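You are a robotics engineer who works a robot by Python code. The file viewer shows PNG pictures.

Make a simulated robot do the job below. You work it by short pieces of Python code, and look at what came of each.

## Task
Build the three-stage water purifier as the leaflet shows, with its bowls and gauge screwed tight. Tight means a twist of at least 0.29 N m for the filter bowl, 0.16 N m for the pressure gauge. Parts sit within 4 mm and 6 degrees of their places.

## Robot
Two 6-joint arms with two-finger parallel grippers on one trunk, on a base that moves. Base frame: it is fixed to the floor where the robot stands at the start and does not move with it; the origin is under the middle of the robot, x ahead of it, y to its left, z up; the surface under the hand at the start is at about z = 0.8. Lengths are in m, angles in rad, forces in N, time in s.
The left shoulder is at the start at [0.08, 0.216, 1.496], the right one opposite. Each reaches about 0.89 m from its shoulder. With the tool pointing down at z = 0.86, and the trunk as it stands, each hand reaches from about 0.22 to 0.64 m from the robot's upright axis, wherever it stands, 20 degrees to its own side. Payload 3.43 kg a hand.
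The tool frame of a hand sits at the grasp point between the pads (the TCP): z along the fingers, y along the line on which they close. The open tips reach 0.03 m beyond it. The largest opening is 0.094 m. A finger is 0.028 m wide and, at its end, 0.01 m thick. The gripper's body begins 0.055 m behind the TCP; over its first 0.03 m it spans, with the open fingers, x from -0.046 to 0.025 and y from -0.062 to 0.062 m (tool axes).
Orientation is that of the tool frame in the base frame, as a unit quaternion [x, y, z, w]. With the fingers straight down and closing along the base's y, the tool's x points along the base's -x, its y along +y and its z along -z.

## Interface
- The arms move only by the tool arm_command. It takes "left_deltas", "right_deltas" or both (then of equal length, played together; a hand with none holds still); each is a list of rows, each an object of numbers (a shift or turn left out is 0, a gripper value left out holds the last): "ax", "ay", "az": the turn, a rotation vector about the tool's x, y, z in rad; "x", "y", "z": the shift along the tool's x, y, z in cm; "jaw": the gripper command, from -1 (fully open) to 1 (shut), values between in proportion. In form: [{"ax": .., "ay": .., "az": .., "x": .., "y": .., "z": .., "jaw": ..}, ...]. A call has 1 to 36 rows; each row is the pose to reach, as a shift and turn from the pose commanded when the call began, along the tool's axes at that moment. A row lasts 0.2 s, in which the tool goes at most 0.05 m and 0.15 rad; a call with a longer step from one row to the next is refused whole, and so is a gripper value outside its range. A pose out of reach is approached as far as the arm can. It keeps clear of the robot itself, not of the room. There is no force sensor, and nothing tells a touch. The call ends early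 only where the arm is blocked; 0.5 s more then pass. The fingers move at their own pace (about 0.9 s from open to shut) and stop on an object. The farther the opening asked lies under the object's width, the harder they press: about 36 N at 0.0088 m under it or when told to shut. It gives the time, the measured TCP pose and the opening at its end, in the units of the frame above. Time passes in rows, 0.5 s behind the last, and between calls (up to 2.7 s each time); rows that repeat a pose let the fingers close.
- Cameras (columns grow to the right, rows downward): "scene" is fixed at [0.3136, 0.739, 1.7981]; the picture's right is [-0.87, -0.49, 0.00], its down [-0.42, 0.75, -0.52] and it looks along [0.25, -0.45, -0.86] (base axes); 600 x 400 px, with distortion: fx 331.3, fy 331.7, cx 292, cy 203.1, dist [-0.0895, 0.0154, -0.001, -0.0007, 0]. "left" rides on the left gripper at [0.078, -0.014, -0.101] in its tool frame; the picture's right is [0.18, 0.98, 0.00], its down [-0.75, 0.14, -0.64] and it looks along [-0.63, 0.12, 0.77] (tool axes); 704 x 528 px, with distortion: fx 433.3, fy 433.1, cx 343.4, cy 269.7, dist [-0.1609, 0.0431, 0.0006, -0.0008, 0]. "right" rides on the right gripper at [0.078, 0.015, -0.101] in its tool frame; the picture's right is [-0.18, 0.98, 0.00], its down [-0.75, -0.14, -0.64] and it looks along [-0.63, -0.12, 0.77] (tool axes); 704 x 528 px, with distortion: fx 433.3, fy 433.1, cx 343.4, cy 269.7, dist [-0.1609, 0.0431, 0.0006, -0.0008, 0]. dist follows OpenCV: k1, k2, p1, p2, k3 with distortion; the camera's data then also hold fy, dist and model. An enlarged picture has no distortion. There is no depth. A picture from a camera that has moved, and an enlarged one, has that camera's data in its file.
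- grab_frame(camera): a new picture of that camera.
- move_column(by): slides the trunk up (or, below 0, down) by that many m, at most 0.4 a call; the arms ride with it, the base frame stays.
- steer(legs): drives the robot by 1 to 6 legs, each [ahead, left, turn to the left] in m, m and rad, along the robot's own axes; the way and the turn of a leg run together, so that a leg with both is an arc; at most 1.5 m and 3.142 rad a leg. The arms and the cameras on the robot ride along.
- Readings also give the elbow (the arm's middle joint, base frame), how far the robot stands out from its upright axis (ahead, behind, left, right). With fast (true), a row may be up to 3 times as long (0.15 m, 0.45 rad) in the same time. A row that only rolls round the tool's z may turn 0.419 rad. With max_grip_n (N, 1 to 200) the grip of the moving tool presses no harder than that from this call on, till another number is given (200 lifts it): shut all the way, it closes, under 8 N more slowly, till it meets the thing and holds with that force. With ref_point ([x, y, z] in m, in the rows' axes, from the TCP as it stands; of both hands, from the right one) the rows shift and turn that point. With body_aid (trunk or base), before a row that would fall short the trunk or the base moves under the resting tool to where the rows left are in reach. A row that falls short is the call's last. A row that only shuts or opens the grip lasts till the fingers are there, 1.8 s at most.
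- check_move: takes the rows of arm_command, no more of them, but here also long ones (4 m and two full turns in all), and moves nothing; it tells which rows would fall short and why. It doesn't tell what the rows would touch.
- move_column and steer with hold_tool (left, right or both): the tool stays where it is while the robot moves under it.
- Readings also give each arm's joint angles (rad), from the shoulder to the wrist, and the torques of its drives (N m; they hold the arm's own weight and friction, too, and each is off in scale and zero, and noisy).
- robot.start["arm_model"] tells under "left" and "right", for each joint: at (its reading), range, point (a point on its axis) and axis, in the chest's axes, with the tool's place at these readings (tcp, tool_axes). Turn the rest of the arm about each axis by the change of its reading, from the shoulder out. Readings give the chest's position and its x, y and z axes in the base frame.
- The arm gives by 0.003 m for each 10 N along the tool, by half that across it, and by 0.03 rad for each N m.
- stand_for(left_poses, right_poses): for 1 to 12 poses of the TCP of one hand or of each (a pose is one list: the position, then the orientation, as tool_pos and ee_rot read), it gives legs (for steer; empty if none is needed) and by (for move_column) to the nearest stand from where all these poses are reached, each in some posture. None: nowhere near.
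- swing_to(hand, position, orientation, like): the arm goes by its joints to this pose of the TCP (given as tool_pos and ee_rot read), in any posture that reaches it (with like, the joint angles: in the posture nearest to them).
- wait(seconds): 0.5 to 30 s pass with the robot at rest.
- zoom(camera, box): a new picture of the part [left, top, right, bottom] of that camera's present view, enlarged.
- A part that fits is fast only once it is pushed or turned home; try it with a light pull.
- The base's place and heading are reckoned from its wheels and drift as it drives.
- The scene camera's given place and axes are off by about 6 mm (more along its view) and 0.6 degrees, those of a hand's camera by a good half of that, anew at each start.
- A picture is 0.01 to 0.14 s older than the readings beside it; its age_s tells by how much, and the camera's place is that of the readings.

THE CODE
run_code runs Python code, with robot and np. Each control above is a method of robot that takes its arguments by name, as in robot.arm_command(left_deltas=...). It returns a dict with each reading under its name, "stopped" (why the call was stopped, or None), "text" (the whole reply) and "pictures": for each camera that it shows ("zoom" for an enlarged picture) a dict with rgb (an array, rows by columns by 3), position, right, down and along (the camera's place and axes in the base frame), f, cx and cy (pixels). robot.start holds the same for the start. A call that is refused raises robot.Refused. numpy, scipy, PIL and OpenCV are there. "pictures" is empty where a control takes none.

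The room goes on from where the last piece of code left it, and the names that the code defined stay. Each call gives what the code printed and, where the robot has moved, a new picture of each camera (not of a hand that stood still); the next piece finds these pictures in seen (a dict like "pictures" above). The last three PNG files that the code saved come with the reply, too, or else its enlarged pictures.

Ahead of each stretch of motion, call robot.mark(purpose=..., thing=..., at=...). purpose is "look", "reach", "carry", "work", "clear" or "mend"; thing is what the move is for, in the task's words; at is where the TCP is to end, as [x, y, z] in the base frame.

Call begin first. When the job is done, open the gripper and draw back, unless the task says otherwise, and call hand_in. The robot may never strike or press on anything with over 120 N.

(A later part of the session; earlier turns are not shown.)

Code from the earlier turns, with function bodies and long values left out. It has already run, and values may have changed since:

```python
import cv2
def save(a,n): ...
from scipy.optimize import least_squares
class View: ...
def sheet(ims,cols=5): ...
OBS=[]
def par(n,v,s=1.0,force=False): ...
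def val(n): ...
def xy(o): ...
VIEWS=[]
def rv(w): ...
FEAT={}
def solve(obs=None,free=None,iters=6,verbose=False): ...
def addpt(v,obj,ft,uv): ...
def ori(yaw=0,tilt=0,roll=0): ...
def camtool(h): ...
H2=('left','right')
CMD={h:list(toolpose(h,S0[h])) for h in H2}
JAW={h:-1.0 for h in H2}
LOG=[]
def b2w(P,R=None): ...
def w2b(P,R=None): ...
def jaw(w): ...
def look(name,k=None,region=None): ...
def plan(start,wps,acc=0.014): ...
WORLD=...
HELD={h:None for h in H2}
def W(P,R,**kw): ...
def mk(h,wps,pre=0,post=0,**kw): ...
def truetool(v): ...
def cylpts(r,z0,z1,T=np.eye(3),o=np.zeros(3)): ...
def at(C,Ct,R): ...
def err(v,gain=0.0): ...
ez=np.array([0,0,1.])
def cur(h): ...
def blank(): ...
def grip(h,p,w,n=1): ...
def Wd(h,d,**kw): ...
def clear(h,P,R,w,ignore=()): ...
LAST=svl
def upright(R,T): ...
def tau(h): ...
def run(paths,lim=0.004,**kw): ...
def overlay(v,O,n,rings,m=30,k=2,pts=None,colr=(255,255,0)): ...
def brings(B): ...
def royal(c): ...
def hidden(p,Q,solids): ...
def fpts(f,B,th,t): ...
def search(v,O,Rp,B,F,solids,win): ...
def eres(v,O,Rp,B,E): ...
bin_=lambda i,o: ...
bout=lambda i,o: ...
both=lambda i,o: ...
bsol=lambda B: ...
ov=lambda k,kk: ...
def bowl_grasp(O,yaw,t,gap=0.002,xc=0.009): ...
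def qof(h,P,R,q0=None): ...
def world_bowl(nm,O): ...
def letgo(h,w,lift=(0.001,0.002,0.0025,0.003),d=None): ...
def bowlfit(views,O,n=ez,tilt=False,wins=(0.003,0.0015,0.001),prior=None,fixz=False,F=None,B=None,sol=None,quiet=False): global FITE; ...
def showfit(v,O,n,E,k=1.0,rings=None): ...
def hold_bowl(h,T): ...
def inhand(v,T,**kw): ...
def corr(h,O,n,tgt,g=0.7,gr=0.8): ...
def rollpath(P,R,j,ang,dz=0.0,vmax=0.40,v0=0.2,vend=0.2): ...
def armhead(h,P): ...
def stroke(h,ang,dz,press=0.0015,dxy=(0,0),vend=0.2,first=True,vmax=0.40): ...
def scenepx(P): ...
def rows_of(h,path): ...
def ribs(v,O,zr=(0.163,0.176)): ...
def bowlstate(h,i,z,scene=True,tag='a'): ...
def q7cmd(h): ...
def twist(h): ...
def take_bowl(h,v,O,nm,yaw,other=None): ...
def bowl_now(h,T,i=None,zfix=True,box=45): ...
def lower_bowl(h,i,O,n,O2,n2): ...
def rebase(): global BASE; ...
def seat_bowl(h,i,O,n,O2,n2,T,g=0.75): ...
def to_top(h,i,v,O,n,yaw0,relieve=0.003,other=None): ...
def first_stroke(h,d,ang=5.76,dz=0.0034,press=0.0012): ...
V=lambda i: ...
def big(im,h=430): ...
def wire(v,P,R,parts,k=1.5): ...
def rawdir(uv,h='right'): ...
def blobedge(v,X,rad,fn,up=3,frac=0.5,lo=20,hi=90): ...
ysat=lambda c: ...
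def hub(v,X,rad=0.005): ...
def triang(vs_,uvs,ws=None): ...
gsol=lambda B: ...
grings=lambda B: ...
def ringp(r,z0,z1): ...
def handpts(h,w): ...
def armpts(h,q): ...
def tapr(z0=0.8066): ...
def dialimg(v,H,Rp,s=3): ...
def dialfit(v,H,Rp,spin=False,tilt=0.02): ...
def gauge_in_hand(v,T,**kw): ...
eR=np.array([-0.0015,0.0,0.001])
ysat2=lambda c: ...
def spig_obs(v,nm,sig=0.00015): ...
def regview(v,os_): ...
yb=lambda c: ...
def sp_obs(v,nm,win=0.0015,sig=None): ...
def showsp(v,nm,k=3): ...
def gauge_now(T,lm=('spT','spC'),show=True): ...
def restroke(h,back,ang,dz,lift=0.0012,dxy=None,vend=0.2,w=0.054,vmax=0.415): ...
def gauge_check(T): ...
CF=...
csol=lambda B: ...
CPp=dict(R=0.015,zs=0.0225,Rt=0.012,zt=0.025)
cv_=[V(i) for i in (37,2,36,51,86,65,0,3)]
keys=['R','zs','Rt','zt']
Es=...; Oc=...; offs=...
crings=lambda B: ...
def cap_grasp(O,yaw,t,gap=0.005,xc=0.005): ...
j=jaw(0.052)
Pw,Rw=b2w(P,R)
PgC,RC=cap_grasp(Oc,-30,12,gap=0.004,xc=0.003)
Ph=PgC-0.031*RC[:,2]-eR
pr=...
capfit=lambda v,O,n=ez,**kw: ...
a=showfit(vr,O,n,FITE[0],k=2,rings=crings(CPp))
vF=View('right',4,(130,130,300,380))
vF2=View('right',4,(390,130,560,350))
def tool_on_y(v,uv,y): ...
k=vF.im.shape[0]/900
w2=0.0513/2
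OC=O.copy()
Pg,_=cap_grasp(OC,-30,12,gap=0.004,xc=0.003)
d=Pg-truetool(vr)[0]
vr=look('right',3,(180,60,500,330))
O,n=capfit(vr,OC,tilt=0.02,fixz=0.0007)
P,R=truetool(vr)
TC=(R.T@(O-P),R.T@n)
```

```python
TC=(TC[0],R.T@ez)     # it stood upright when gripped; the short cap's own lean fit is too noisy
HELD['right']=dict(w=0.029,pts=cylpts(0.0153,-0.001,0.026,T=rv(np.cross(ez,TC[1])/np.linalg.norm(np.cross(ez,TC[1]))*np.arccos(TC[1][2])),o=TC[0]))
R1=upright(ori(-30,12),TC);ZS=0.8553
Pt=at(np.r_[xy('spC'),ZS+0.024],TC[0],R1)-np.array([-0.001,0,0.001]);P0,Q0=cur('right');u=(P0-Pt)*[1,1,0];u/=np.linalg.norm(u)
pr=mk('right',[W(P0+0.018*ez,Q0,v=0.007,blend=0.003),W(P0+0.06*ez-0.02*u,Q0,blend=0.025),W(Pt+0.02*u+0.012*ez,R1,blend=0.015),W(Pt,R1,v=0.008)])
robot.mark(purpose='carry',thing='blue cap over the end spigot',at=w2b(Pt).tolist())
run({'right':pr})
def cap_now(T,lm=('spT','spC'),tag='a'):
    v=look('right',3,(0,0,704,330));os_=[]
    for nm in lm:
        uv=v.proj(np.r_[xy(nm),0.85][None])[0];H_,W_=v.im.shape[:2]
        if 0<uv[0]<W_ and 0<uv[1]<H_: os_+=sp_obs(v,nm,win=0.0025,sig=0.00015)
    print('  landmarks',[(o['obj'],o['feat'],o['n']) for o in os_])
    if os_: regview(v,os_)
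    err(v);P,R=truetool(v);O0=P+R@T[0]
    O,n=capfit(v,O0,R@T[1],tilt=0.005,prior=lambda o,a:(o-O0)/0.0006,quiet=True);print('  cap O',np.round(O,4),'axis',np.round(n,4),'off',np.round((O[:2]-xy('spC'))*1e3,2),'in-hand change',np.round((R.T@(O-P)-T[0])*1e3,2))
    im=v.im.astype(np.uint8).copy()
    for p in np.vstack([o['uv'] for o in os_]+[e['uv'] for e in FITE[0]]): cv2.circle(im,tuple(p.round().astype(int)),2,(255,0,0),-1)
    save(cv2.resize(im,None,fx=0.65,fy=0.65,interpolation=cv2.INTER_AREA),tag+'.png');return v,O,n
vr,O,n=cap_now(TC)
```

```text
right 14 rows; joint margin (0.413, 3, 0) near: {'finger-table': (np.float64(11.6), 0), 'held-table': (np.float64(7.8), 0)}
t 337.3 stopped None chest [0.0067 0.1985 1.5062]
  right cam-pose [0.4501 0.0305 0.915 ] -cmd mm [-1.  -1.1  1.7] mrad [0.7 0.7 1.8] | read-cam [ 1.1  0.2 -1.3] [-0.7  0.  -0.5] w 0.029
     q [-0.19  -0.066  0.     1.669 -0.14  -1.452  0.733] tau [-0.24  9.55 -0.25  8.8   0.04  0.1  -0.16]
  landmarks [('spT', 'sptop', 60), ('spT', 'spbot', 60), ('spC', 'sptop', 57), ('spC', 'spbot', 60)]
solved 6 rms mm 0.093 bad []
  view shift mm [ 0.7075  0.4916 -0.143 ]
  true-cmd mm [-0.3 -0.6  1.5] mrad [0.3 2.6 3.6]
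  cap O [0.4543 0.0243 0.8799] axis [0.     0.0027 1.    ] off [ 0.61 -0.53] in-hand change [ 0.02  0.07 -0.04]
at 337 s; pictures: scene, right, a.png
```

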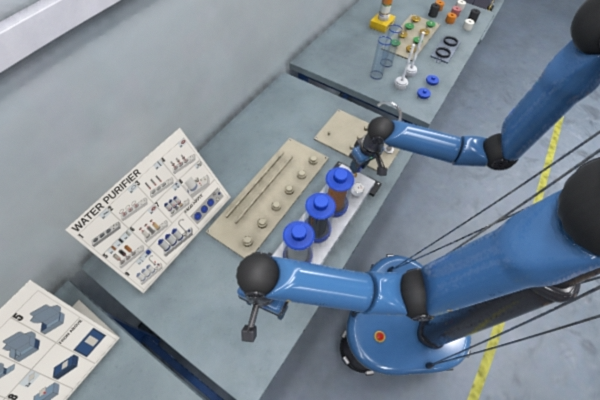

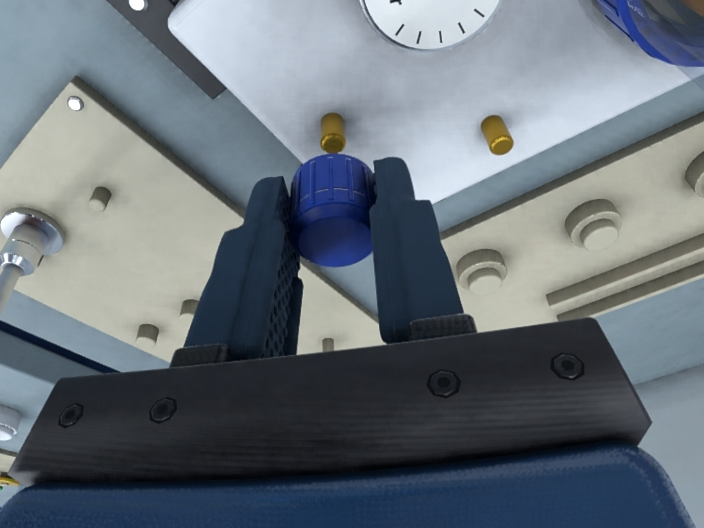

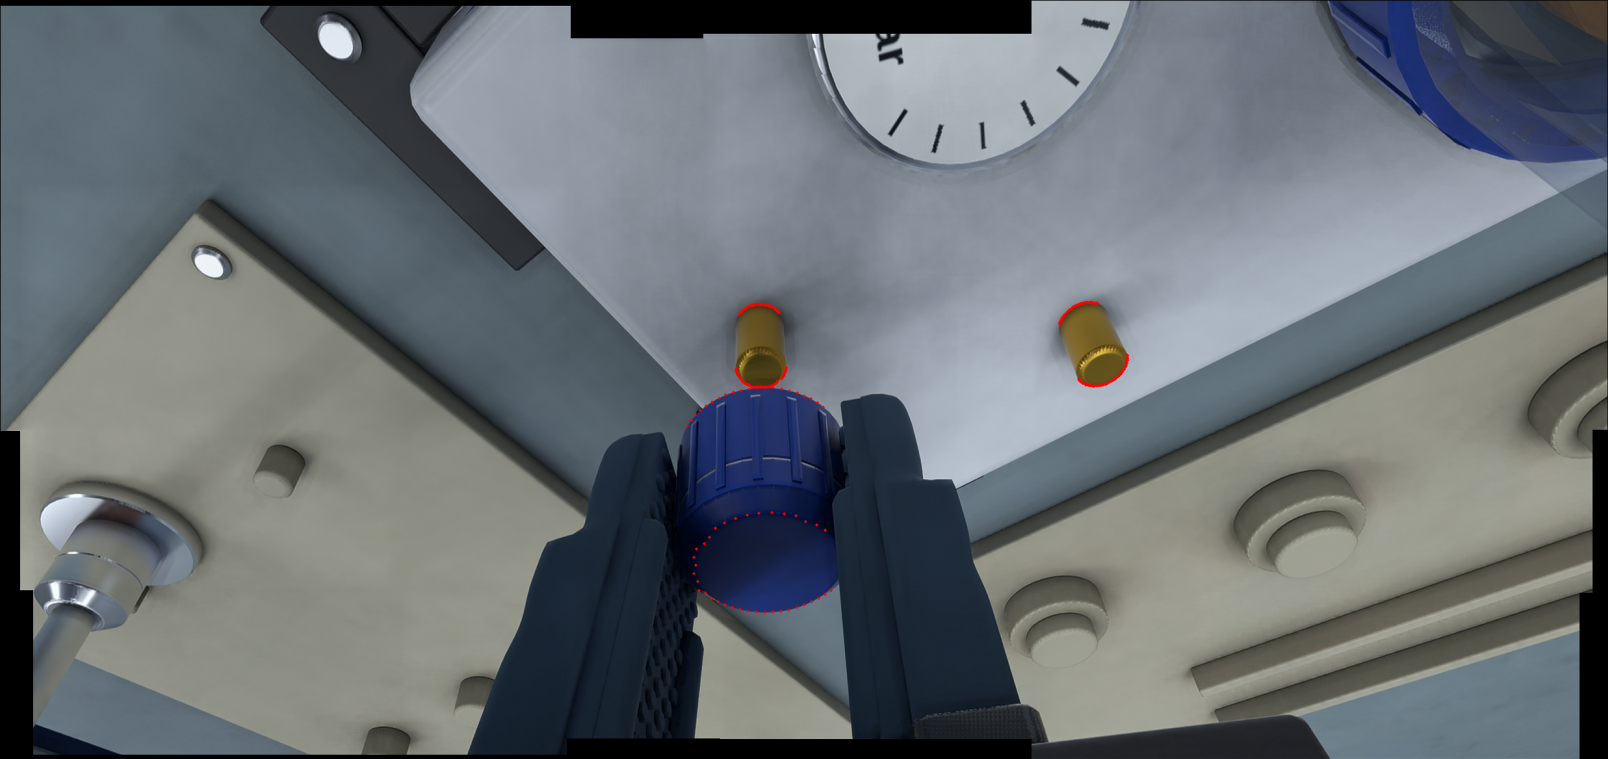

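```python
vCap=vr;addpt(vCap,'fFR','fix',(337/0.65,38.5/0.65));addpt(vCap,'tFL','scr',(210/0.65,263.5/0.65))
d=np.r_[(xy('spC')-O[:2])*0.7,ZS+0.003-O[2]];WORLD.pop('spC',None)
robot.mark(purpose='carry',thing='blue cap onto the end spigot',at=w2b(cur('right')[0]+d).tolist())
run({'right':mk('right',[Wd('right',[d[0],d[1],-0.006],v=0.006,blend=0.002),Wd('right',d,v=0.005)])})
vr,O,n=cap_now(TC,lm=('spT',))
```

```text
right 5 rows; joint margin (0.573, 5, 0) near: {}
t 338.8 stopped None chest [0.0066 0.1984 1.5062]
  right cam-pose [0.4489 0.0324 0.8931] -cmd mm [-1.8  0.4  1.3] mrad [ 1.2  0.9 -0.1] | read-cam [ 2.4 -0.2 -0.9] [-0.7  1.7  1.4] w 0.029
     q [-0.197 -0.061  0.     1.595 -0.141 -1.386  0.749] tau [-0.04  9.89 -0.33  8.59 -0.1   0.25 -0.04]
  landmarks [('spT', 'sptop', 60), ('spT', 'spbot', 59)]
solved 6 rms mm 0.034 bad []
  view shift mm [ 1.4923  0.4097 -0.3942]
  true-cmd mm [-0.3  0.8  0.9] mrad [1.7 0.1 0.2]
  cap O [0.4538 0.0263 0.8578] axis [-0.0021 -0.0015  1.    ] off [0.12 1.43] in-hand change [ 0.13  0.1  -0.23]
at 339 s; pictures: scene, right, a.png
```

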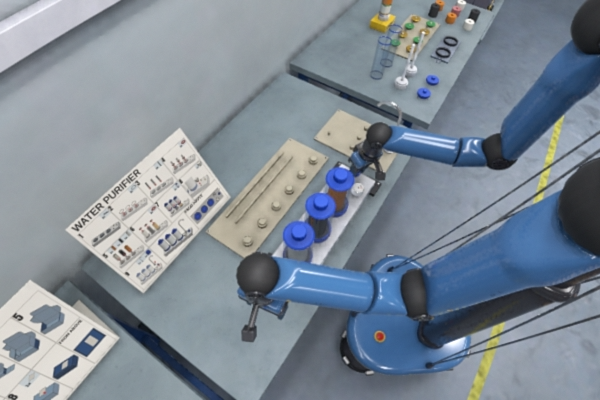

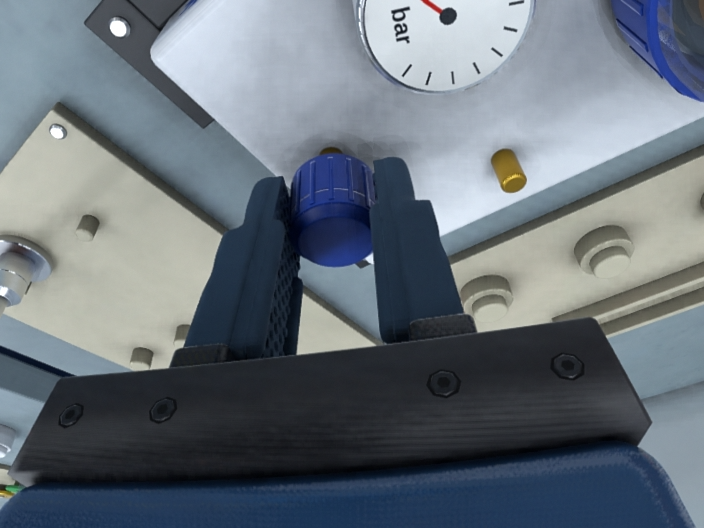

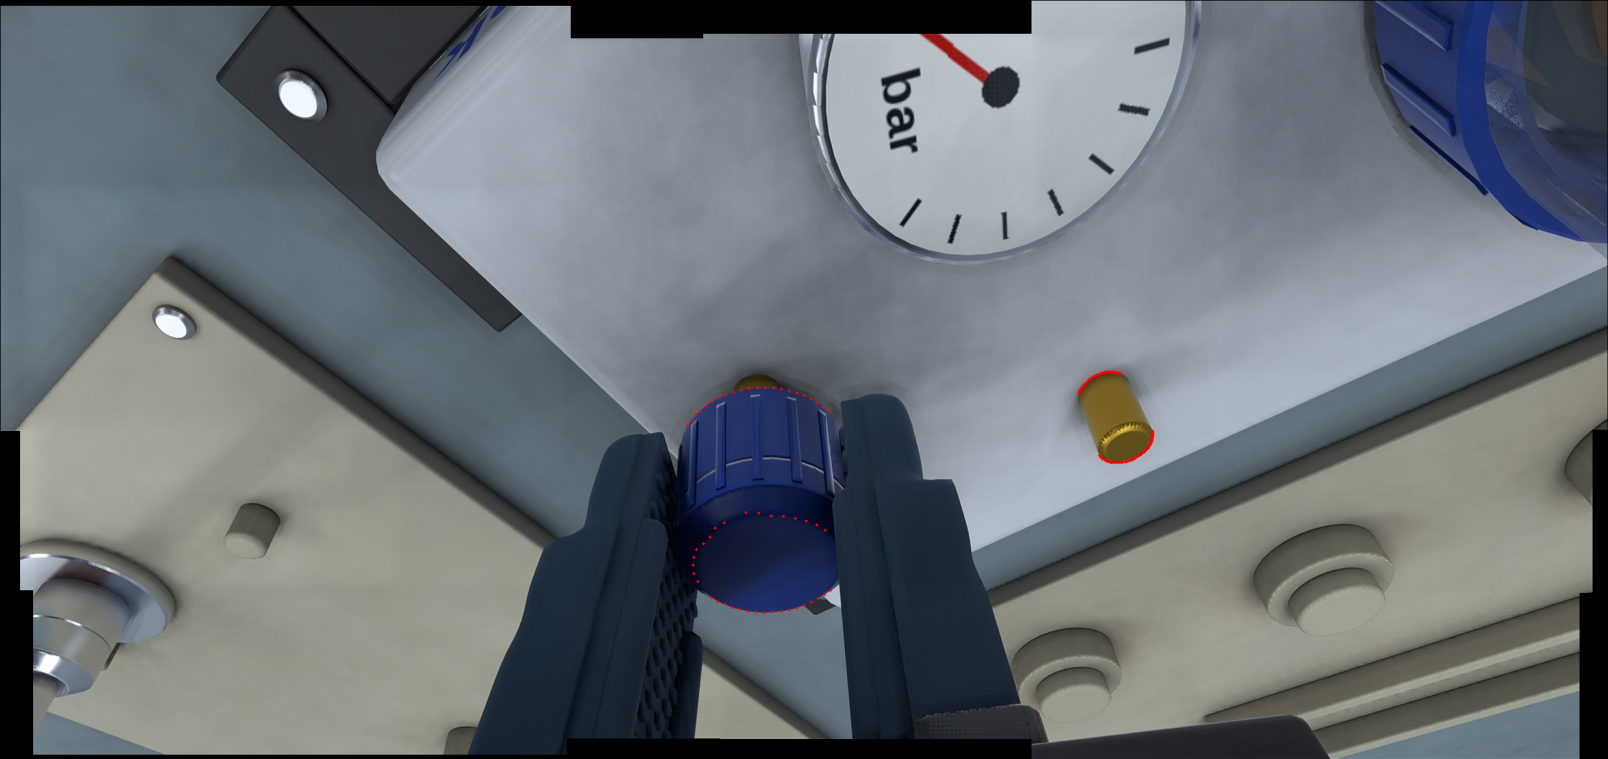

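```python
t0=tau('right').copy()
d=np.r_[(xy('spC')-O[:2])*0.7,0.8403-0.004-O[2]]
robot.mark(purpose='work',thing='push the blue cap home on the end spigot',at=w2b(cur('right')[0]+d).tolist())
run({'right':mk('right',[Wd('right',[d[0],d[1],-0.0008],v=0.0012,blend=0.0005),Wd('right',[d[0],d[1],-0.007],v=0.0025,blend=0.001),Wd('right',d,v=0.004)],post=1)})
print('dtau',tau('right')-t0)
vr,O,n=cap_now(TC,lm=('spT',))
```

```text
right 9 rows; joint margin (0.628, 5, 0) near: {'held-housing': (np.float64(-1.8), 7), 'finger-housing': (np.float64(1.9), 7)}
t 341.0 stopped None chest [0.0062 0.1989 1.506 ]
  right cam-pose [0.4488 0.0315 0.8741] -cmd mm [-1.8  0.5  3.9] mrad [ 1.  -3.8  0.8] | read-cam [ 0.8 -0.1  2.2] [0.4 2.1 0.7] w 0.029
     q [-0.194 -0.054  0.     1.532 -0.143 -1.325  0.754] tau [-0.24  4.68 -0.54  4.7   0.25 -0.04 -0.1 ]
dtau [-0.2  -5.21 -0.21 -3.89  0.35 -0.29 -0.06]
  landmarks [('spT', 'sptop', 41), ('spT', 'spbot', 54)]
solved 6 rms mm 0.040 bad []
  view shift mm [1.6573 0.5353 0.7536]
  true-cmd mm [-0.1  1.   4.7] mrad [ 1.3 -5.1  1.2]
  cap O [0.4542 0.0253 0.8399] axis [-0.0115 -0.0003  0.9999] off [0.58 0.45] in-hand change [-0.03  0.06  0.03]
at 341 s; pictures: scene, right, a.png
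```

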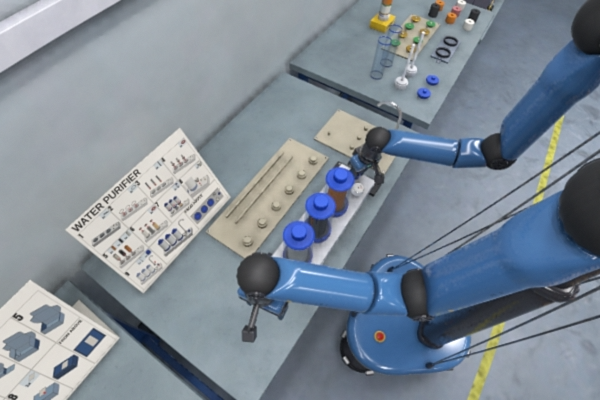

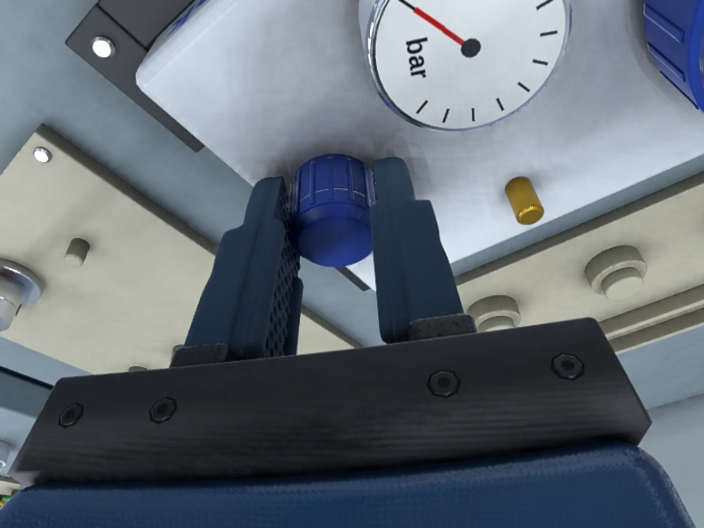

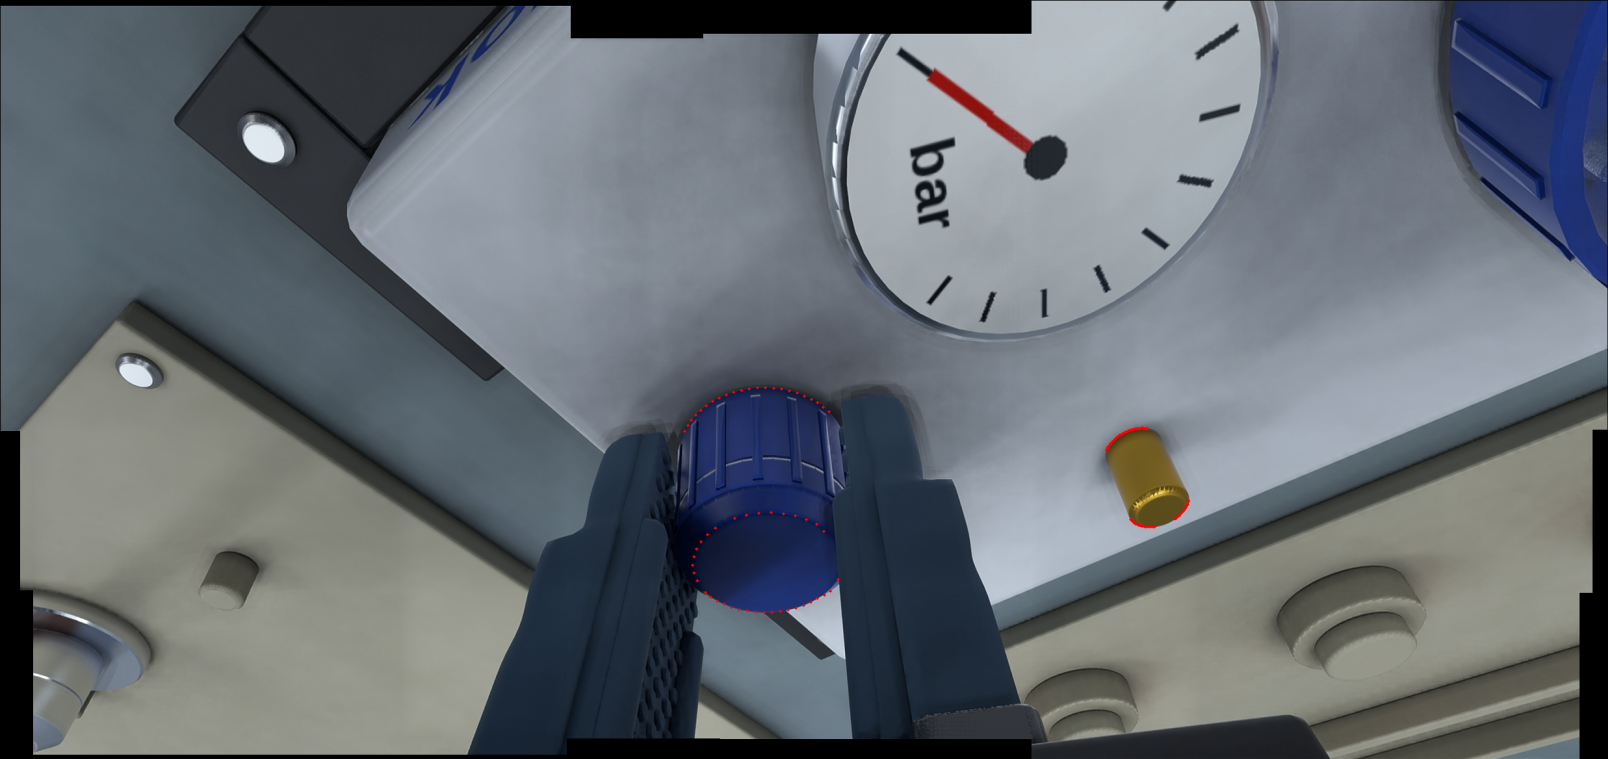

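```python
P,R=CMD['right'];j=JAW['right']
robot.mark(purpose='work',thing='try the blue cap with a light pull',at=w2b(cur('right')[0]+0.0056*ez).tolist())
run({'right':[(P+k*ez,R,j) for k in (0.0024,0.0046,0.0056)]})
print('dtau from free',tau('right')-t0)
vr,O,n=cap_now(TC,lm=('spT',));blank()
```

```text
right 3 rows; joint margin (0.677, 5, 2) near: {'finger-housing': (np.float64(4.3), 0), 'held-housing': (np.float64(0.6), 0)}
t 341.7 stopped None chest [0.0075 0.1991 1.5051]
  right cam-pose [0.4489 0.0314 0.8742] -cmd mm [-1.8  0.4 -1.7] mrad [ 2.4 -2.7  1.3] | read-cam [ 0.7 -0.1  2.1] [1.4 2.4 0.4] w 0.029
     q [-0.194 -0.056  0.     1.536 -0.141 -1.326  0.754] tau [ 0.39  9.88 -0.44  9.05 -0.02  0.16 -0.17]
dtau from free [ 0.43 -0.01 -0.11  0.46  0.08 -0.09 -0.13]
  landmarks [('spT', 'sptop', 43), ('spT', 'spbot', 53)]
solved 6 rms mm 0.037 bad []
  view shift mm [1.6728 0.5311 0.6777]
  true-cmd mm [-0.1  0.9 -1. ] mrad [ 2.8 -3.9  1.7]
  cap O [0.4542 0.0253 0.8398] axis [-0.0096 -0.0016  1.    ] off [0.58 0.46] in-hand change [-0.02  0.06  0.02]
at 342 s; pictures: scene, a.png
```

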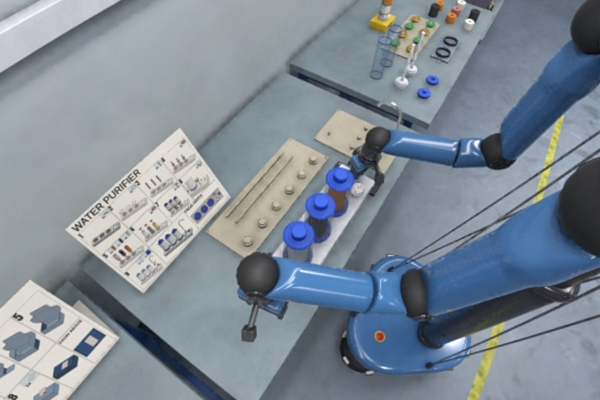

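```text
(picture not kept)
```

```python
P,R=CMD['right']
robot.mark(purpose='work',thing='try the blue cap with a light pull',at=w2b(cur('right')[0]+0.002*ez).tolist())
run({'right':[(P+k*ez,R,j) for k in (0.0012,0.002)]})
print('dtau from free',tau('right')-t0)
vr,O,n=cap_now(TC,lm=('spT',));blank()
```

```text
right 2 rows; joint margin (0.67, 5, 1) near: {'finger-housing': (np.float64(8.7), 0), 'held-housing': (np.float64(5.0), 0)}
t 342.6 stopped None chest [0.0081 0.1983 1.5059]
  right cam-pose [0.4492 0.031  0.8789] -cmd mm [-1.5 -0.   1.1] mrad [2.6 2.6 1.9] | read-cam [ 1.  -0.5  1. ] [-0.1 -0.5 -0.4] w 0.029
     q [-0.19  -0.054  0.     1.545 -0.14  -1.34   0.749] tau [ 0.2  10.29 -0.08  9.15 -0.56  0.18 -0.07]
dtau from free [ 0.24  0.4   0.25  0.56 -0.46 -0.07 -0.03]
  landmarks [('spT', 'sptop', 55), ('spT', 'spbot', 50)]
solved 6 rms mm 0.040 bad []
  view shift mm [ 1.7252  0.5034 -0.3238]
  true-cmd mm [0.3 0.5 0.8] mrad [3.  1.8 2.3]
  cap O [0.4543 0.0249 0.8436] axis [-0.0041 -0.0003  1.    ] off [0.67 0.04] in-hand change [ 0.04  0.06 -0.07]
at 343 s; pictures: scene, right, a.png
```

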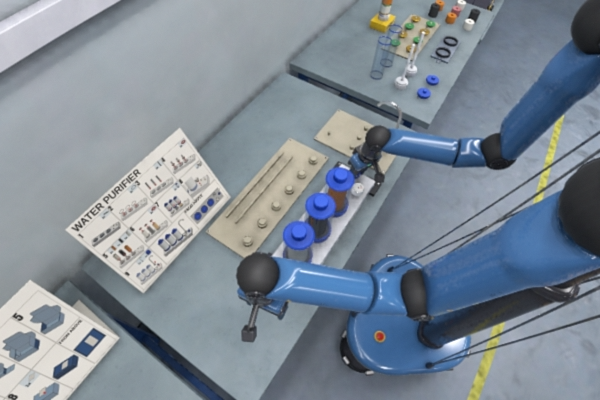

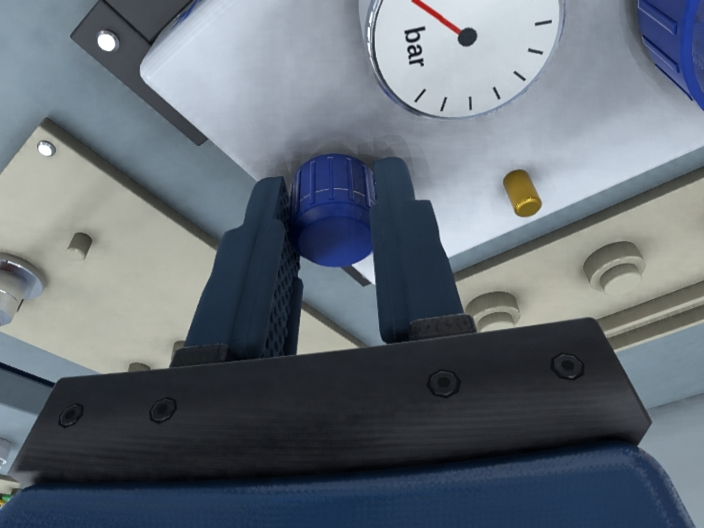

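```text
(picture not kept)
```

```python
t0=tau('right').copy()
d=np.r_[-0.0003,0,0.8399-O[2]-0.0072]
robot.mark(purpose='mend',thing='push the blue cap home again, harder',at=w2b(cur('right')[0]+d).tolist())
run({'right':mk('right',[Wd('right',d,v=0.003)],post=1)})
print('dtau',tau('right')-t0)
vr,O,n=cap_now(TC,lm=('spT',));blank()
```

```text
right 5 rows; joint margin (0.679, 5, 0) near: {'finger-housing': (np.float64(-1.4), 3), 'held-housing': (np.float64(-5.1), 3)}
t 343.6 stopped None chest [0.0049 0.1983 1.5079]
  right cam-pose [0.4498 0.031  0.8752] -cmd mm [-0.6  0.   8.3] mrad [ 0.7 -5.4  2.2] | read-cam [-0.7 -0.6  0.4] [-0.1 -0.2 -2.5] w 0.029
     q [-0.192 -0.052  0.     1.527 -0.143 -1.319  0.754] tau [-0.5   3.56 -0.46  2.65  0.5   0.01 -0.07]
dtau [-0.7  -6.73 -0.38 -6.5   1.06 -0.17  0.  ]
  landmarks [('spT', 'sptop', 50), ('spT', 'spbot', 57)]
solved 6 rms mm 0.040 bad []
  view shift mm [ 0.8182  0.433  -0.4233]
  true-cmd mm [0.2 0.5 7.9] mrad [ 1.1 -5.7  2.5]
  cap O [0.4544 0.0247 0.8397] axis [-0.0126  0.0015  0.9999] off [ 0.73 -0.11] in-hand change [-0.08  0.05  0.11]
at 344 s; pictures: scene, right, a.png
```

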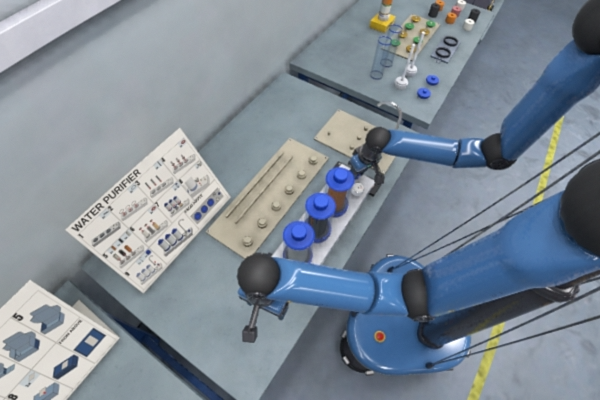

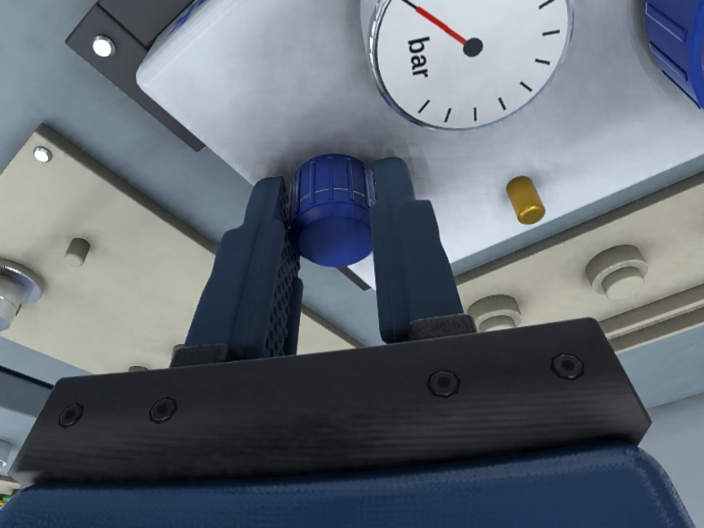

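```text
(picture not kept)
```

```python
P,R=CMD['right']
robot.mark(purpose='work',thing='try the blue cap with a light pull',at=w2b(cur('right')[0]+0.014*ez).tolist())
run({'right':[(P+k*ez,R,j) for k in (0.003,0.0055)]},quiet=True);print(tau('right')-t0,LAST['chest position'])
P,R=CMD['right']
run({'right':[(P,R,j)]*2+[(P+k*ez,R,j) for k in (0.0015,0.0035,0.0055,0.0075)]},max_grip_n=2.5)
vr=look('right',3,(0,0,704,330));regview(vr,sp_obs(vr,'spT',win=0.0025,sig=0.00015));err(vr);P,R=truetool(vr)
for O0 in (np.r_[xy('spC'),0.8399],P+R@TC[0]):
    O,n=capfit(vr,O0,tilt=0.005,wins=(0.0015,0.001));print('  in-hand change',np.round((R.T@(O-P)-TC[0])*1e3,2))
save(cv2.resize(vr.im,None,fx=0.6,fy=0.6,interpolation=cv2.INTER_AREA),'a.png')
```

```text
[ 0.05 -3.17 -0.38 -2.79  0.45 -0.18 -0.05] [0.0071, 0.198, 1.5051]
  right 6 rows; joint margin (0.664, 5, 5) near: {'finger-housing': (np.float64(4.1), 0), 'held-housing': (np.float64(0.4), 0)}
t 345.9 stopped None chest [0.0074 0.1977 1.5052]
  right cam-pose [0.4476 0.031  0.881 ] -cmd mm [-2.7  0.   1.1] mrad [-1.5  2.3  0.8] | read-cam [1.4 0.4 1.1] [2.1 0.3 0.5] w 0.0296
     q [-0.195 -0.056  0.     1.553 -0.143 -1.349  0.752] tau [-0.11  9.56 -0.7   7.92 -0.09  0.23 -0.06]
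solved 6 rms mm 0.049 bad []
  view shift mm [ 2.5437  0.9425 -0.7746]
  true-cmd mm [-0.2  1.   0.4] mrad [-0.7  1.1  1.4]
 fit O [0.446  0.0313 0.8491] axis [-0.0002 -0.0002  1.    ] sd [1.36 1.48 2.01 5.   4.98] rms 1.40 [{'flat': 14}]
  in-hand change [ 8.71  1.48 -5.79]
 fit O [0.4536 0.0254 0.8454] axis [-0.0058  0.0009  1.    ] sd [0.14 0.13 0.2  4.   5.08] rms 0.78 [{'bot': 22, 'far': 17, 'flat': 17}]
  in-hand change [ 0.08  0.12 -0.23]
at 346 s; pictures: scene, right, a.png
```

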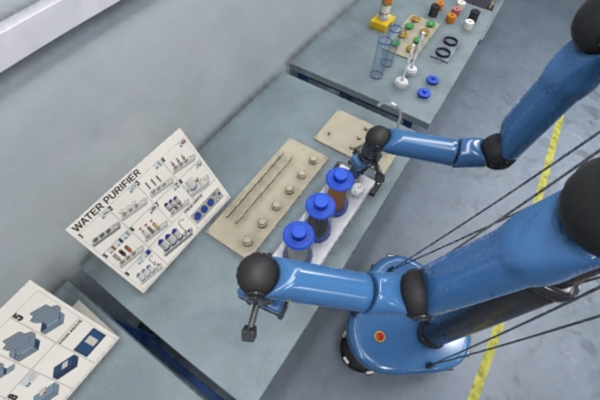

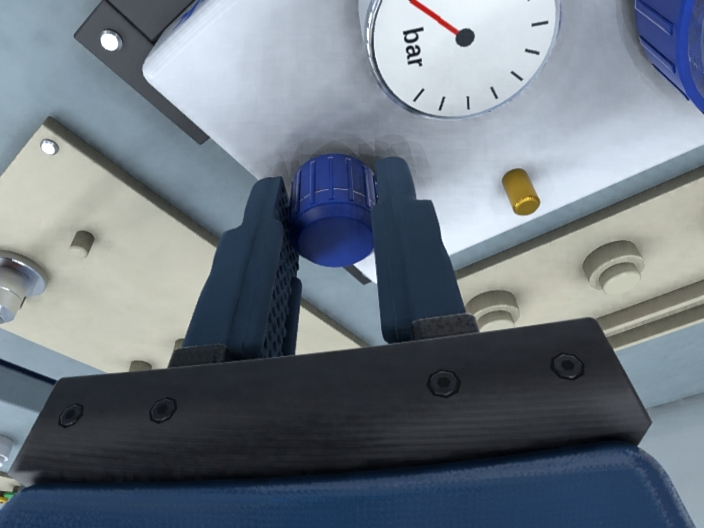

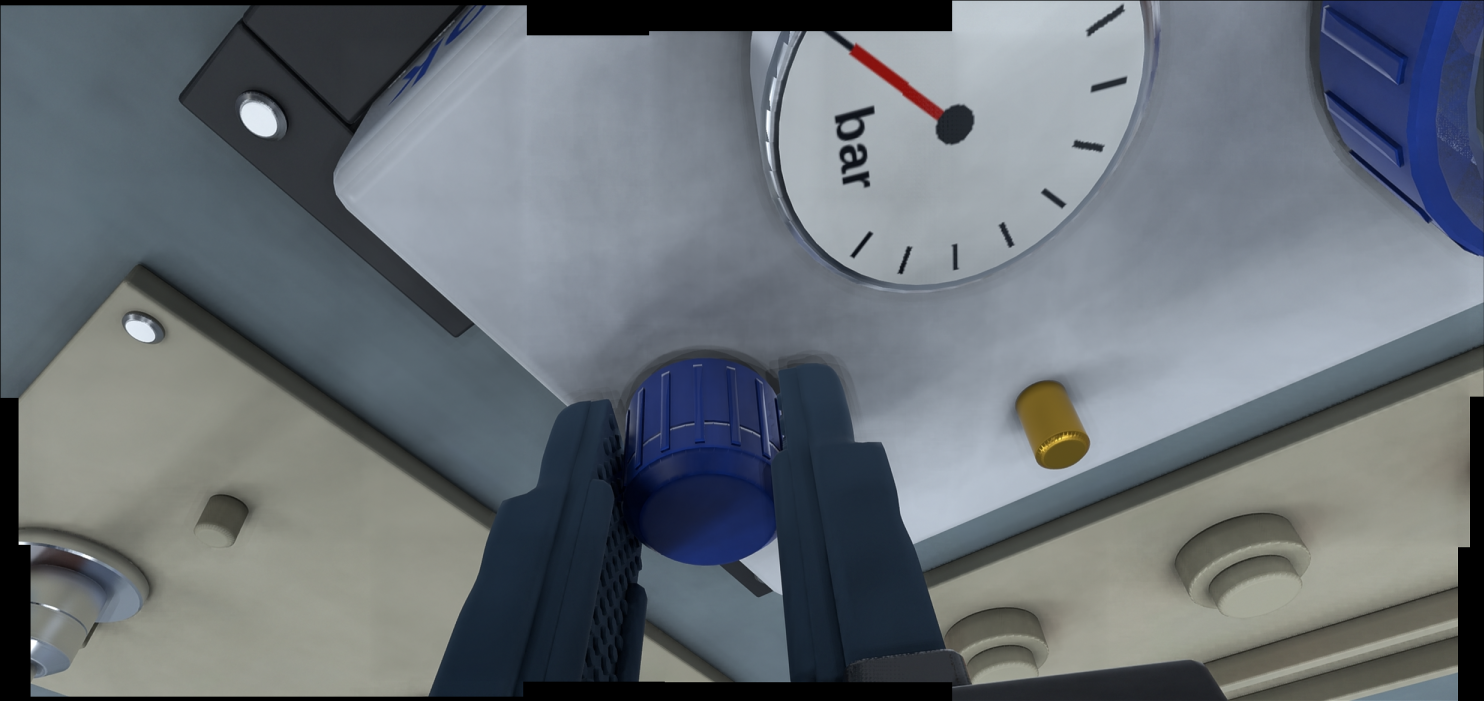

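```python
print(len(LOG));print(LOG[-1][:1800])
import re
def parse(t):
    g=lambda k:[np.array([float(x) for x in re.findall(r'-?\d+\.?\d*(?:e-?\d+)?',m)]) for m in re.findall(k,t)]
    return g
```

```text
116
t: 345.9
left_tool_pos: [0.4605, 0.602, 1.0343]
left_ee_rot: [0.677, 0.736, -0.002, 0.002]
left_gripper_width: 0.0693
left_joint angles: [0.449, 0.208, 0.0, 1.735, 0.005, -1.944, -1.95]
left_joint torques: [0.76, 13.77, 0.43, 5.52, -0.13, -0.01, -0.11]
left_elbow: [0.183, 0.4619, 1.1603]
right_tool_pos: [0.449, 0.0314, 0.8821]
right_ee_rot: [0.256, 0.961, -0.028, 0.098]
right_gripper_width: 0.0296
right_joint angles: [-0.195, -0.056, 0.0, 1.553, -0.143, -1.349, 0.752]
right_joint torques: [-0.11, 9.56, -0.7, 7.92, -0.09, 0.23, -0.06]
right_elbow: [0.1017, -0.0131, 1.1416]
right joints allow a turn about the tool's z of: [2.094, -3.665]
trunk travel left (down, up): [-0.838, 0.002]
robot x, y, heading: [0.0101, 0.1979, 0.02]
stands out: [0.51, 0.41, 0.501, 0.355]
chest position: [0.0074, 0.1977, 1.5052]
chest axes: [[0.9999, 0.0148, -0.0003], [-0.0148, 0.9999, 0.0], [0.0003, 0.0, 1.0]]
at 346 s; pictures: none, as the robot has not moved
```

```python
def pl_(t):
    D={}
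    for ln in t.split('\n'):
        if ':' in ln:
            k,v=ln.split(':',1)
            try: D[k]=np.array(eval(v))
            except Exception: pass
    return D
prev={}
for t in LOG:
    D=pl_(t)
    if 't' not in D or D['t']>158: continue
    for h in H2:
        p=D[h+'_tool_pos'];dd=[np.linalg.norm(p[:2]-xy('b%d'%i)) for i in range(3)]
        moved=h not in prev or np.linalg.norm(p-prev[h])>0.0005;prev[h]=p
        if min(dd)<0.03 and p[2]>0.9 and moved:
            print('t %.1f'%D['t'],h[0],'b%d'%np.argmin(dd),p,'w',D[h+'_gripper_width'],'tau2,4,6',D[h+'_joint torques'][[1,3,5]],'chest z',D['chest position'][2])
```

```text
t 46.0 r b0 [0.4898 0.3906 1.0085] w 0.0238 tau2,4,6 [19.25  8.94  0.11] chest z 1.5063
t 46.9 r b0 [0.4864 0.3975 1.0064] w 0.0238 tau2,4,6 [19.71  8.05  0.11] chest z 1.5063
t 48.4 r b0 [0.487  0.397  0.9862] w 0.0238 tau2,4,6 [15.95  7.38  0.12] chest z 1.5069
t 50.5 r b0 [0.4882 0.3971 0.989 ] w 0.04 tau2,4,6 [18.74  8.57  0.03] chest z 1.5061
t 61.1 r b1 [0.4875 0.288  1.018 ] w 0.0235 tau2,4,6 [13.89  8.71  0.08] chest z 1.506
t 61.9 r b1 [0.4877 0.2867 1.0173] w 0.0235 tau2,4,6 [14.52  8.31  0.12] chest z 1.506
t 64.1 r b1 [0.4851 0.2852 0.9999] w 0.0235 tau2,4,6 [15.9  10.54 -0.12] chest z 1.5071
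t 65.0 r b1 [0.4859 0.2871 0.9989] w 0.0425 tau2,4,6 [14.01  8.41 -0.06] chest z 1.5053
t 75.3 r b2 [0.4722 0.178  1.0086] w 0.0238 tau2,4,6 [ 9.15  8.99 -0.13] chest z 1.508
t 75.9 r b2 [0.4703 0.1767 1.0056] w 0.0238 tau2,4,6 [9.08 8.57 0.07] chest z 1.508
t 78.1 r b2 [0.4695 0.1765 0.9885] w 0.0238 tau2,4,6 [ 9.22  9.46 -0.62] chest z 1.5055
t 79.7 r b2 [0.4698 0.1761 0.9885] w 0.0238 tau2,4,6 [11.52 10.39 -0.44] chest z 1.5055
t 80.7 r b2 [0.4707 0.1762 0.988 ] w 0.0639 tau2,4,6 [9.58 8.59 0.06] chest z 1.5066
t 87.3 l b0 [0.4877 0.3967 1.0241] w 0.049 tau2,4,6 [6.96 6.01 0.08] chest z 1.5066
t 91.1 l b0 [0.4862 0.3969 0.9421] w 0.049 tau2,4,6 [ 3.69  5.47 -0.82] chest z 1.5066
t 91.1 r b2 [0.4692 0.1789 1.0211] w 0.049 tau2,4,6 [8.56 8.52 0.03] chest z 1.5066
t 92.1 l b0 [0.4854 0.3973 0.9411] w 0.0639 tau2,4,6 [ 6.77  6.32 -0.03] chest z 1.5066
t 94.8 r b2 [0.467  0.1768 0.9435] w 0.049 tau2,4,6 [ 8.97  8.65 -0.05] chest z 1.5066
t 100.7 l b1 [0.4778 0.2869 1.0227] w 0.0489 tau2,4,6 [8.04 5.99 0.04] chest z 1.5066
t 103.1 l b1 [0.4765 0.2878 0.9438] w 0.0489 tau2,4,6 [ 6.65  6.   -0.53] chest z 1.5066
t 104.2 l b1 [0.4765 0.2882 0.9443] w 0.064 tau2,4,6 [ 7.34  6.13 -0.1 ] chest z 1.5066
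t 121.0 l b2 [0.4707 0.1775 1.0894] w 0.0607 tau2,4,6 [7.22 7.13 0.55] chest z 1.5055
t 122.4 l b2 [0.4688 0.1754 1.0745] w 0.0607 tau2,4,6 [8.15 7.15 0.89] chest z 1.5054
t 124.8 l b2 [0.4693 0.1775 0.9527] w 0.0607 tau2,4,6 [5.87 6.27 0.64] chest z 1.5066
t 125.5 l b2 [0.4688 0.1773 0.9525] w 0.0607 tau2,4,6 [ 2.24  0.98 -0.28] chest z 1.5061
t 126.5 l b2 [0.4697 0.1771 0.9523] w 0.0799 tau2,4,6 [5.77 6.71 0.54] chest z 1.5073
t 131.2 r b1 [0.4799 0.2909 1.0958] w 0.0616 tau2,4,6 [ 9.32 10.03  0.88] chest z 1.5074
t 132.9 r b1 [0.479  0.2887 1.0765] w 0.0616 tau2,4,6 [10.1   9.7   0.87] chest z 1.5073
t 135.7 r b1 [0.4792 0.2876 0.9555] w 0.0616 tau2,4,6 [ 8.6  10.51  0.87] chest z 1.5064
t 141.0 l b0 [0.4867 0.3968 1.0928] w 0.0604 tau2,4,6 [3.8  5.83 0.48] chest z 1.5064
t 142.4 l b0 [0.486  0.3965 1.0746] w 0.0604 tau2,4,6 [3.69 6.62 0.46] chest z 1.5064
t 144.7 l b0 [0.4863 0.3958 0.9516] w 0.0604 tau2,4,6 [2.61 6.39 0.46] chest z 1.5064
t 145.4 l b0 [0.4861 0.3964 0.9511] w 0.078 tau2,4,6 [3.74 6.96 0.24] chest z 1.5063
t 149.0 r b2 [0.4682 0.1773 1.023 ] w 0.049 tau2,4,6 [9.1  8.9  0.02] chest z 1.5064
t 150.6 r b2 [0.4692 0.1776 1.0116] w 0.049 tau2,4,6 [8.56 7.35 0.05] chest z 1.5064
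t 151.3 r b2 [0.4699 0.1764 1.0133] w 0.0641 tau2,4,6 [9.63 8.34 0.04] chest z 1.5063
t 155.2 l b0 [0.4864 0.3971 1.0191] w 0.0491 tau2,4,6 [ 6.72  5.96 -0.02] chest z 1.5064
t 157.0 l b0 [0.4838 0.3956 1.0135] w 0.0491 tau2,4,6 [ 4.89  4.84 -0.13] chest z 1.5064
at 346 s; pictures: none, as the robot has not moved
```

```python
def screwpt(v,nm):
    X=np.r_[xy(nm),val('fix.z' if nm[0]=='f' else 'scr.z')];uv=v.proj(X[None])[0];m=int(0.005/np.linalg.norm(X-v.p)*v.f);a=(uv-m).astype(int);H_,W_=v.im.shape[:2]
    if a.min()<0 or a[0]+2*m>W_ or a[1]+2*m>H_: return
    g=cv2.GaussianBlur(v.im[a[1]:a[1]+2*m,a[0]:a[0]+2*m].astype(np.float32).min(-1),(0,0),1.5)
    if g.max()<200: return
    n_,lab,st,cen=cv2.connectedComponentsWithStats((g>g.max()-28).astype(np.uint8));k=1+st[1:,4].argmax();return a+cen[k]
par('hub.z',0.8733,1e-6);FEAT['hubp']=('pt',('hub.z',))
def landmarks(v,sp=('spT',),screws=('fFR','tFL'),use_hub=True):
    os_=[o for o in OBS if o['v'] is v and o['obj'] in sp] or [o for nm in sp for o in sp_obs(v,nm,win=0.0025,sig=0.00015)]
    for nm in screws:
        u=screwpt(v,nm)
        if u is not None: os_.append(dict(v=v,obj=nm,feat='fix' if nm[0]=='f' else 'scr',uv=np.array([u]),c=xy(nm),z=0.81,sig=0.0003))
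    X=np.r_[xy('spG'),0.8733];uv=v.proj(X[None])[0];H_,W_=v.im.shape[:2]
    if use_hub and 70<uv[0]<W_-70 and 70<uv[1]<H_-70: os_.append(dict(v=v,obj='spG',feat='hubp',uv=np.array([hub(v,X,0.0045)]),c=xy('spG'),z=0.8733,sig=0.00008))
    return os_
for v in VIEWS[-6:]:
    os_=landmarks(v);solve(os_,free=lambda n:n.startswith(v.id+'.'),iters=5);P,R=truetool(v)
    O,n=capfit(v,P+R@TC[0],R@TC[1],tilt=0.005,quiet=True,wins=(0.001,0.0007));print(v.id,[o['obj'] for o in os_],'off',np.round((O[:2]-xy('spC'))*1e3,2),'z %.4f'%O[2],'axis',np.round(n[:2],4),'| by tool',np.round(((P+R@TC[0])[:2]-xy('spC'))*1e3,2),'%.4f'%(P+R@TC[0])[2],np.round((R@TC[1])[:2],4))
```

```text
solved 6 rms mm 0.212 bad [('v175', 'fFR', 'fix', 0.66), ('v175', 'tFL', 'scr', 0.81), ('v175', 'spG', 'hubp', 0.16)]
v175 ['spT', 'spT', 'fFR', 'tFL', 'spG'] off [-0.46  1.45] z 0.8582 axis [-0.0037 -0.0048] | by tool [-0.33  1.26] 0.8580 [-0.0017 -0.0049]
solved 6 rms mm 0.257 bad [('v176', 'fFR', 'fix', 0.81), ('v176', 'tFL', 'scr', 1.0)]
v176 ['spT', 'spT', 'fFR', 'tFL', 'spG'] off [-0.09  0.57] z 0.8402 axis [-0.0149 -0.0029] | by tool [-0.11  0.5 ] 0.8401 [-0.0086 -0.0046]
solved 6 rms mm 0.258 bad [('v177', 'fFR', 'fix', 0.83), ('v177', 'tFL', 'scr', 0.99)]
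v177 ['spT', 'spT', 'fFR', 'tFL', 'spG'] off [-0.09  0.61] z 0.8402 axis [-0.0121 -0.0035] | by tool [-0.07  0.5 ] 0.8401 [-0.0068 -0.0056]
solved 6 rms mm 0.240 bad [('v178', 'fFR', 'fix', 0.73), ('v178', 'tFL', 'scr', 0.93)]
v178 ['spT', 'spT', 'fFR', 'tFL', 'spG'] off [-0.08  0.18] z 0.8440 axis [-0.0079 -0.0038] | by tool [-0.03  0.05] 0.8439 [-0.0022 -0.0066]
solved 6 rms mm 0.234 bad [('v179', 'fFR', 'fix', 0.73), ('v179', 'tFL', 'scr', 0.89)]
v179 ['spT', 'spT', 'fFR', 'tFL', 'spG'] off [-0.12  0.1 ] z 0.8401 axis [-0.0169 -0.001 ] | by tool [-0.14  0.04] 0.8401 [-0.0098 -0.0042]
solved 6 rms mm 0.256 bad [('v180', 'fFR', 'fix', 0.78), ('v180', 'tFL', 'scr', 1.0)]
v180 ['spT', 'spT', 'fFR', 'tFL', 'spG'] off [-0.65  0.55] z 0.8457 axis [-0.008 -0.002] | by tool [-0.6  0.4] 0.8455 [-0.0016 -0.0028]
at 346 s; pictures: none, as the robot has not moved
```

```python
P,R=CMD['right'];j=jaw(0.020);t0=tau('right').copy()
d=np.r_[0.0004,-0.0004,0.8401-0.8456-0.0115]
robot.mark(purpose='mend',thing='push the blue cap home again, harder',at=w2b(cur('right')[0]+d).tolist())
run({'right':[(P,R,j)]+mk('right',[Wd('right',d,v=0.004)],post=1)},max_grip_n=200,lim=-1)
print('dtau',tau('right')-t0)
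def cap_now2(T,seat=False):
    v=look('right',3,(0,0,704,330));os_=landmarks(v,screws=());regview(v,os_);err(v);P,R=truetool(v);out=[]
    O,n=capfit(v,np.r_[xy('spC'),0.8401] if seat else P+R@T[0],ez if seat else R@T[1],tilt=0.005,quiet=True,wins=(0.002,0.001,0.0007))
    print('  cap off',np.round((O[:2]-xy('spC'))*1e3,2),'z %.4f'%O[2],'axis',np.round(n[:2],4),'in-hand change',np.round((R.T@(O-P)-T[0])*1e3,2),[len(e['th']) for e in FITE[0]])
    save(showfit(v,O,n,FITE[0],k=1.2,rings=crings(CPp)),'a.png');return v,O,n
vr,O,n=cap_now2(TC,seat=True)
```

```text
right 7 rows; joint margin (0.664, 5, 0) near: {'finger-housing': (np.float64(-5.4), 5), 'held-housing': (np.float64(-9.1), 5)}
t 347.3 stopped None chest [0.0028 0.1999 1.5053]
  right cam-pose [0.4479 0.0311 0.8754] -cmd mm [-2.8  0.5 12.5] mrad [-1.7 -4.6  1.2] | read-cam [ 1.1  0.1 -0.6] [ 0.  -0.4  2.2] w 0.0287
     q [-0.192 -0.049  0.     1.522 -0.145 -1.319  0.754] tau [-0.07  1.59 -0.54 -1.79  0.57  0.3   0.01]
dtau [ 0.04 -7.97  0.16 -9.71  0.66  0.07  0.07]
solved 6 rms mm 0.063 bad []
  view shift mm [ 2.0088  0.9353 -0.2852]
  true-cmd mm [-0.8  1.4 12.2] mrad [ -1.1 -10.2   4. ]
  cap off [0.13 0.46] z 0.8402 axis [-0.0147  0.0017] in-hand change [ 0.03  0.09 -0.15] [23, 18, 17]
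at 347 s; pictures: scene, right, a.png
```

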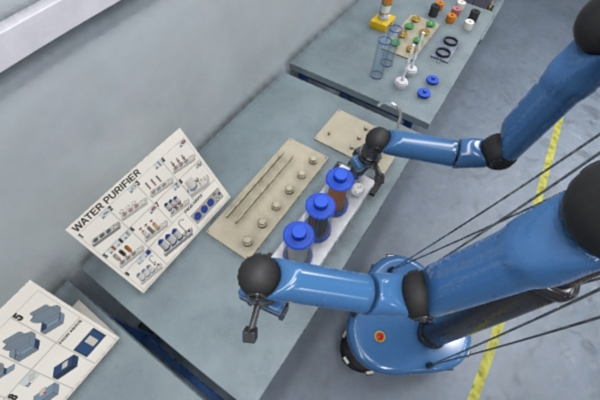

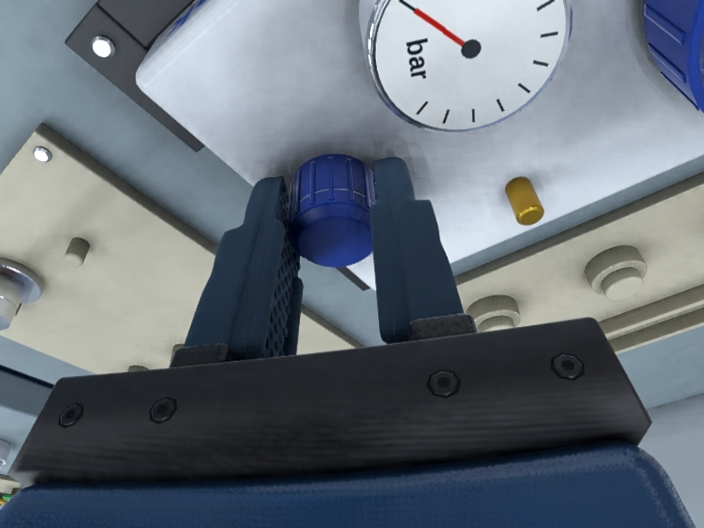

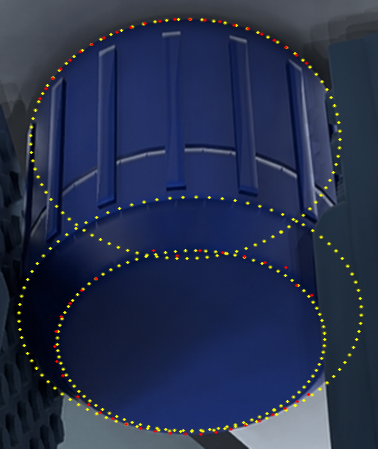

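```python
P,R=CMD['right'];jo=jaw(0.036)
robot.mark(purpose='clear',thing='let go of the blue cap',at=w2b(cur('right')[0]+0.012*ez).tolist())
run({'right':[(P+k*ez,R,j) for k in (0.004,0.008,0.0098)]+[(P+0.0098*ez,R,jo),(P+0.012*ez,R,jo)]},lim=-1)
vr,O,n=cap_now2(TC,seat=True)
```

```text
right 5 rows; joint margin (0.68, 5, 4) near: {'finger-housing': (np.float64(-1.4), 0), 'held-housing': (np.float64(-5.1), 0)}
t 348.8 stopped None chest [0.006  0.198  1.5062]
  right cam-pose [0.449  0.0302 0.8783] -cmd mm [-1.8 -0.4  3.4] mrad [-4.9  3.7  1.8] | read-cam [-0.2  1.6 -1.1] [1.4 0.  1. ] w 0.0357
     q [-0.195 -0.054  0.     1.538 -0.147 -1.335  0.754] tau [-0.18  9.55 -0.57  8.5  -0.02  0.05 -0.07]
solved 6 rms mm 0.087 bad [('v182', 'spG', 'hubp', 0.18)]
  view shift mm [ 0.4813  1.278  -2.2345]
  true-cmd mm [-1.3  0.9  1.2] mrad [-4.2 -0.8  4.1]
  cap off [0.16 0.34] z 0.8401 axis [-0.0072  0.0073] in-hand change [-0.22  0.92  1.  ] [27, 19, 17, 7]
at 349 s; pictures: scene, right, a.png
```

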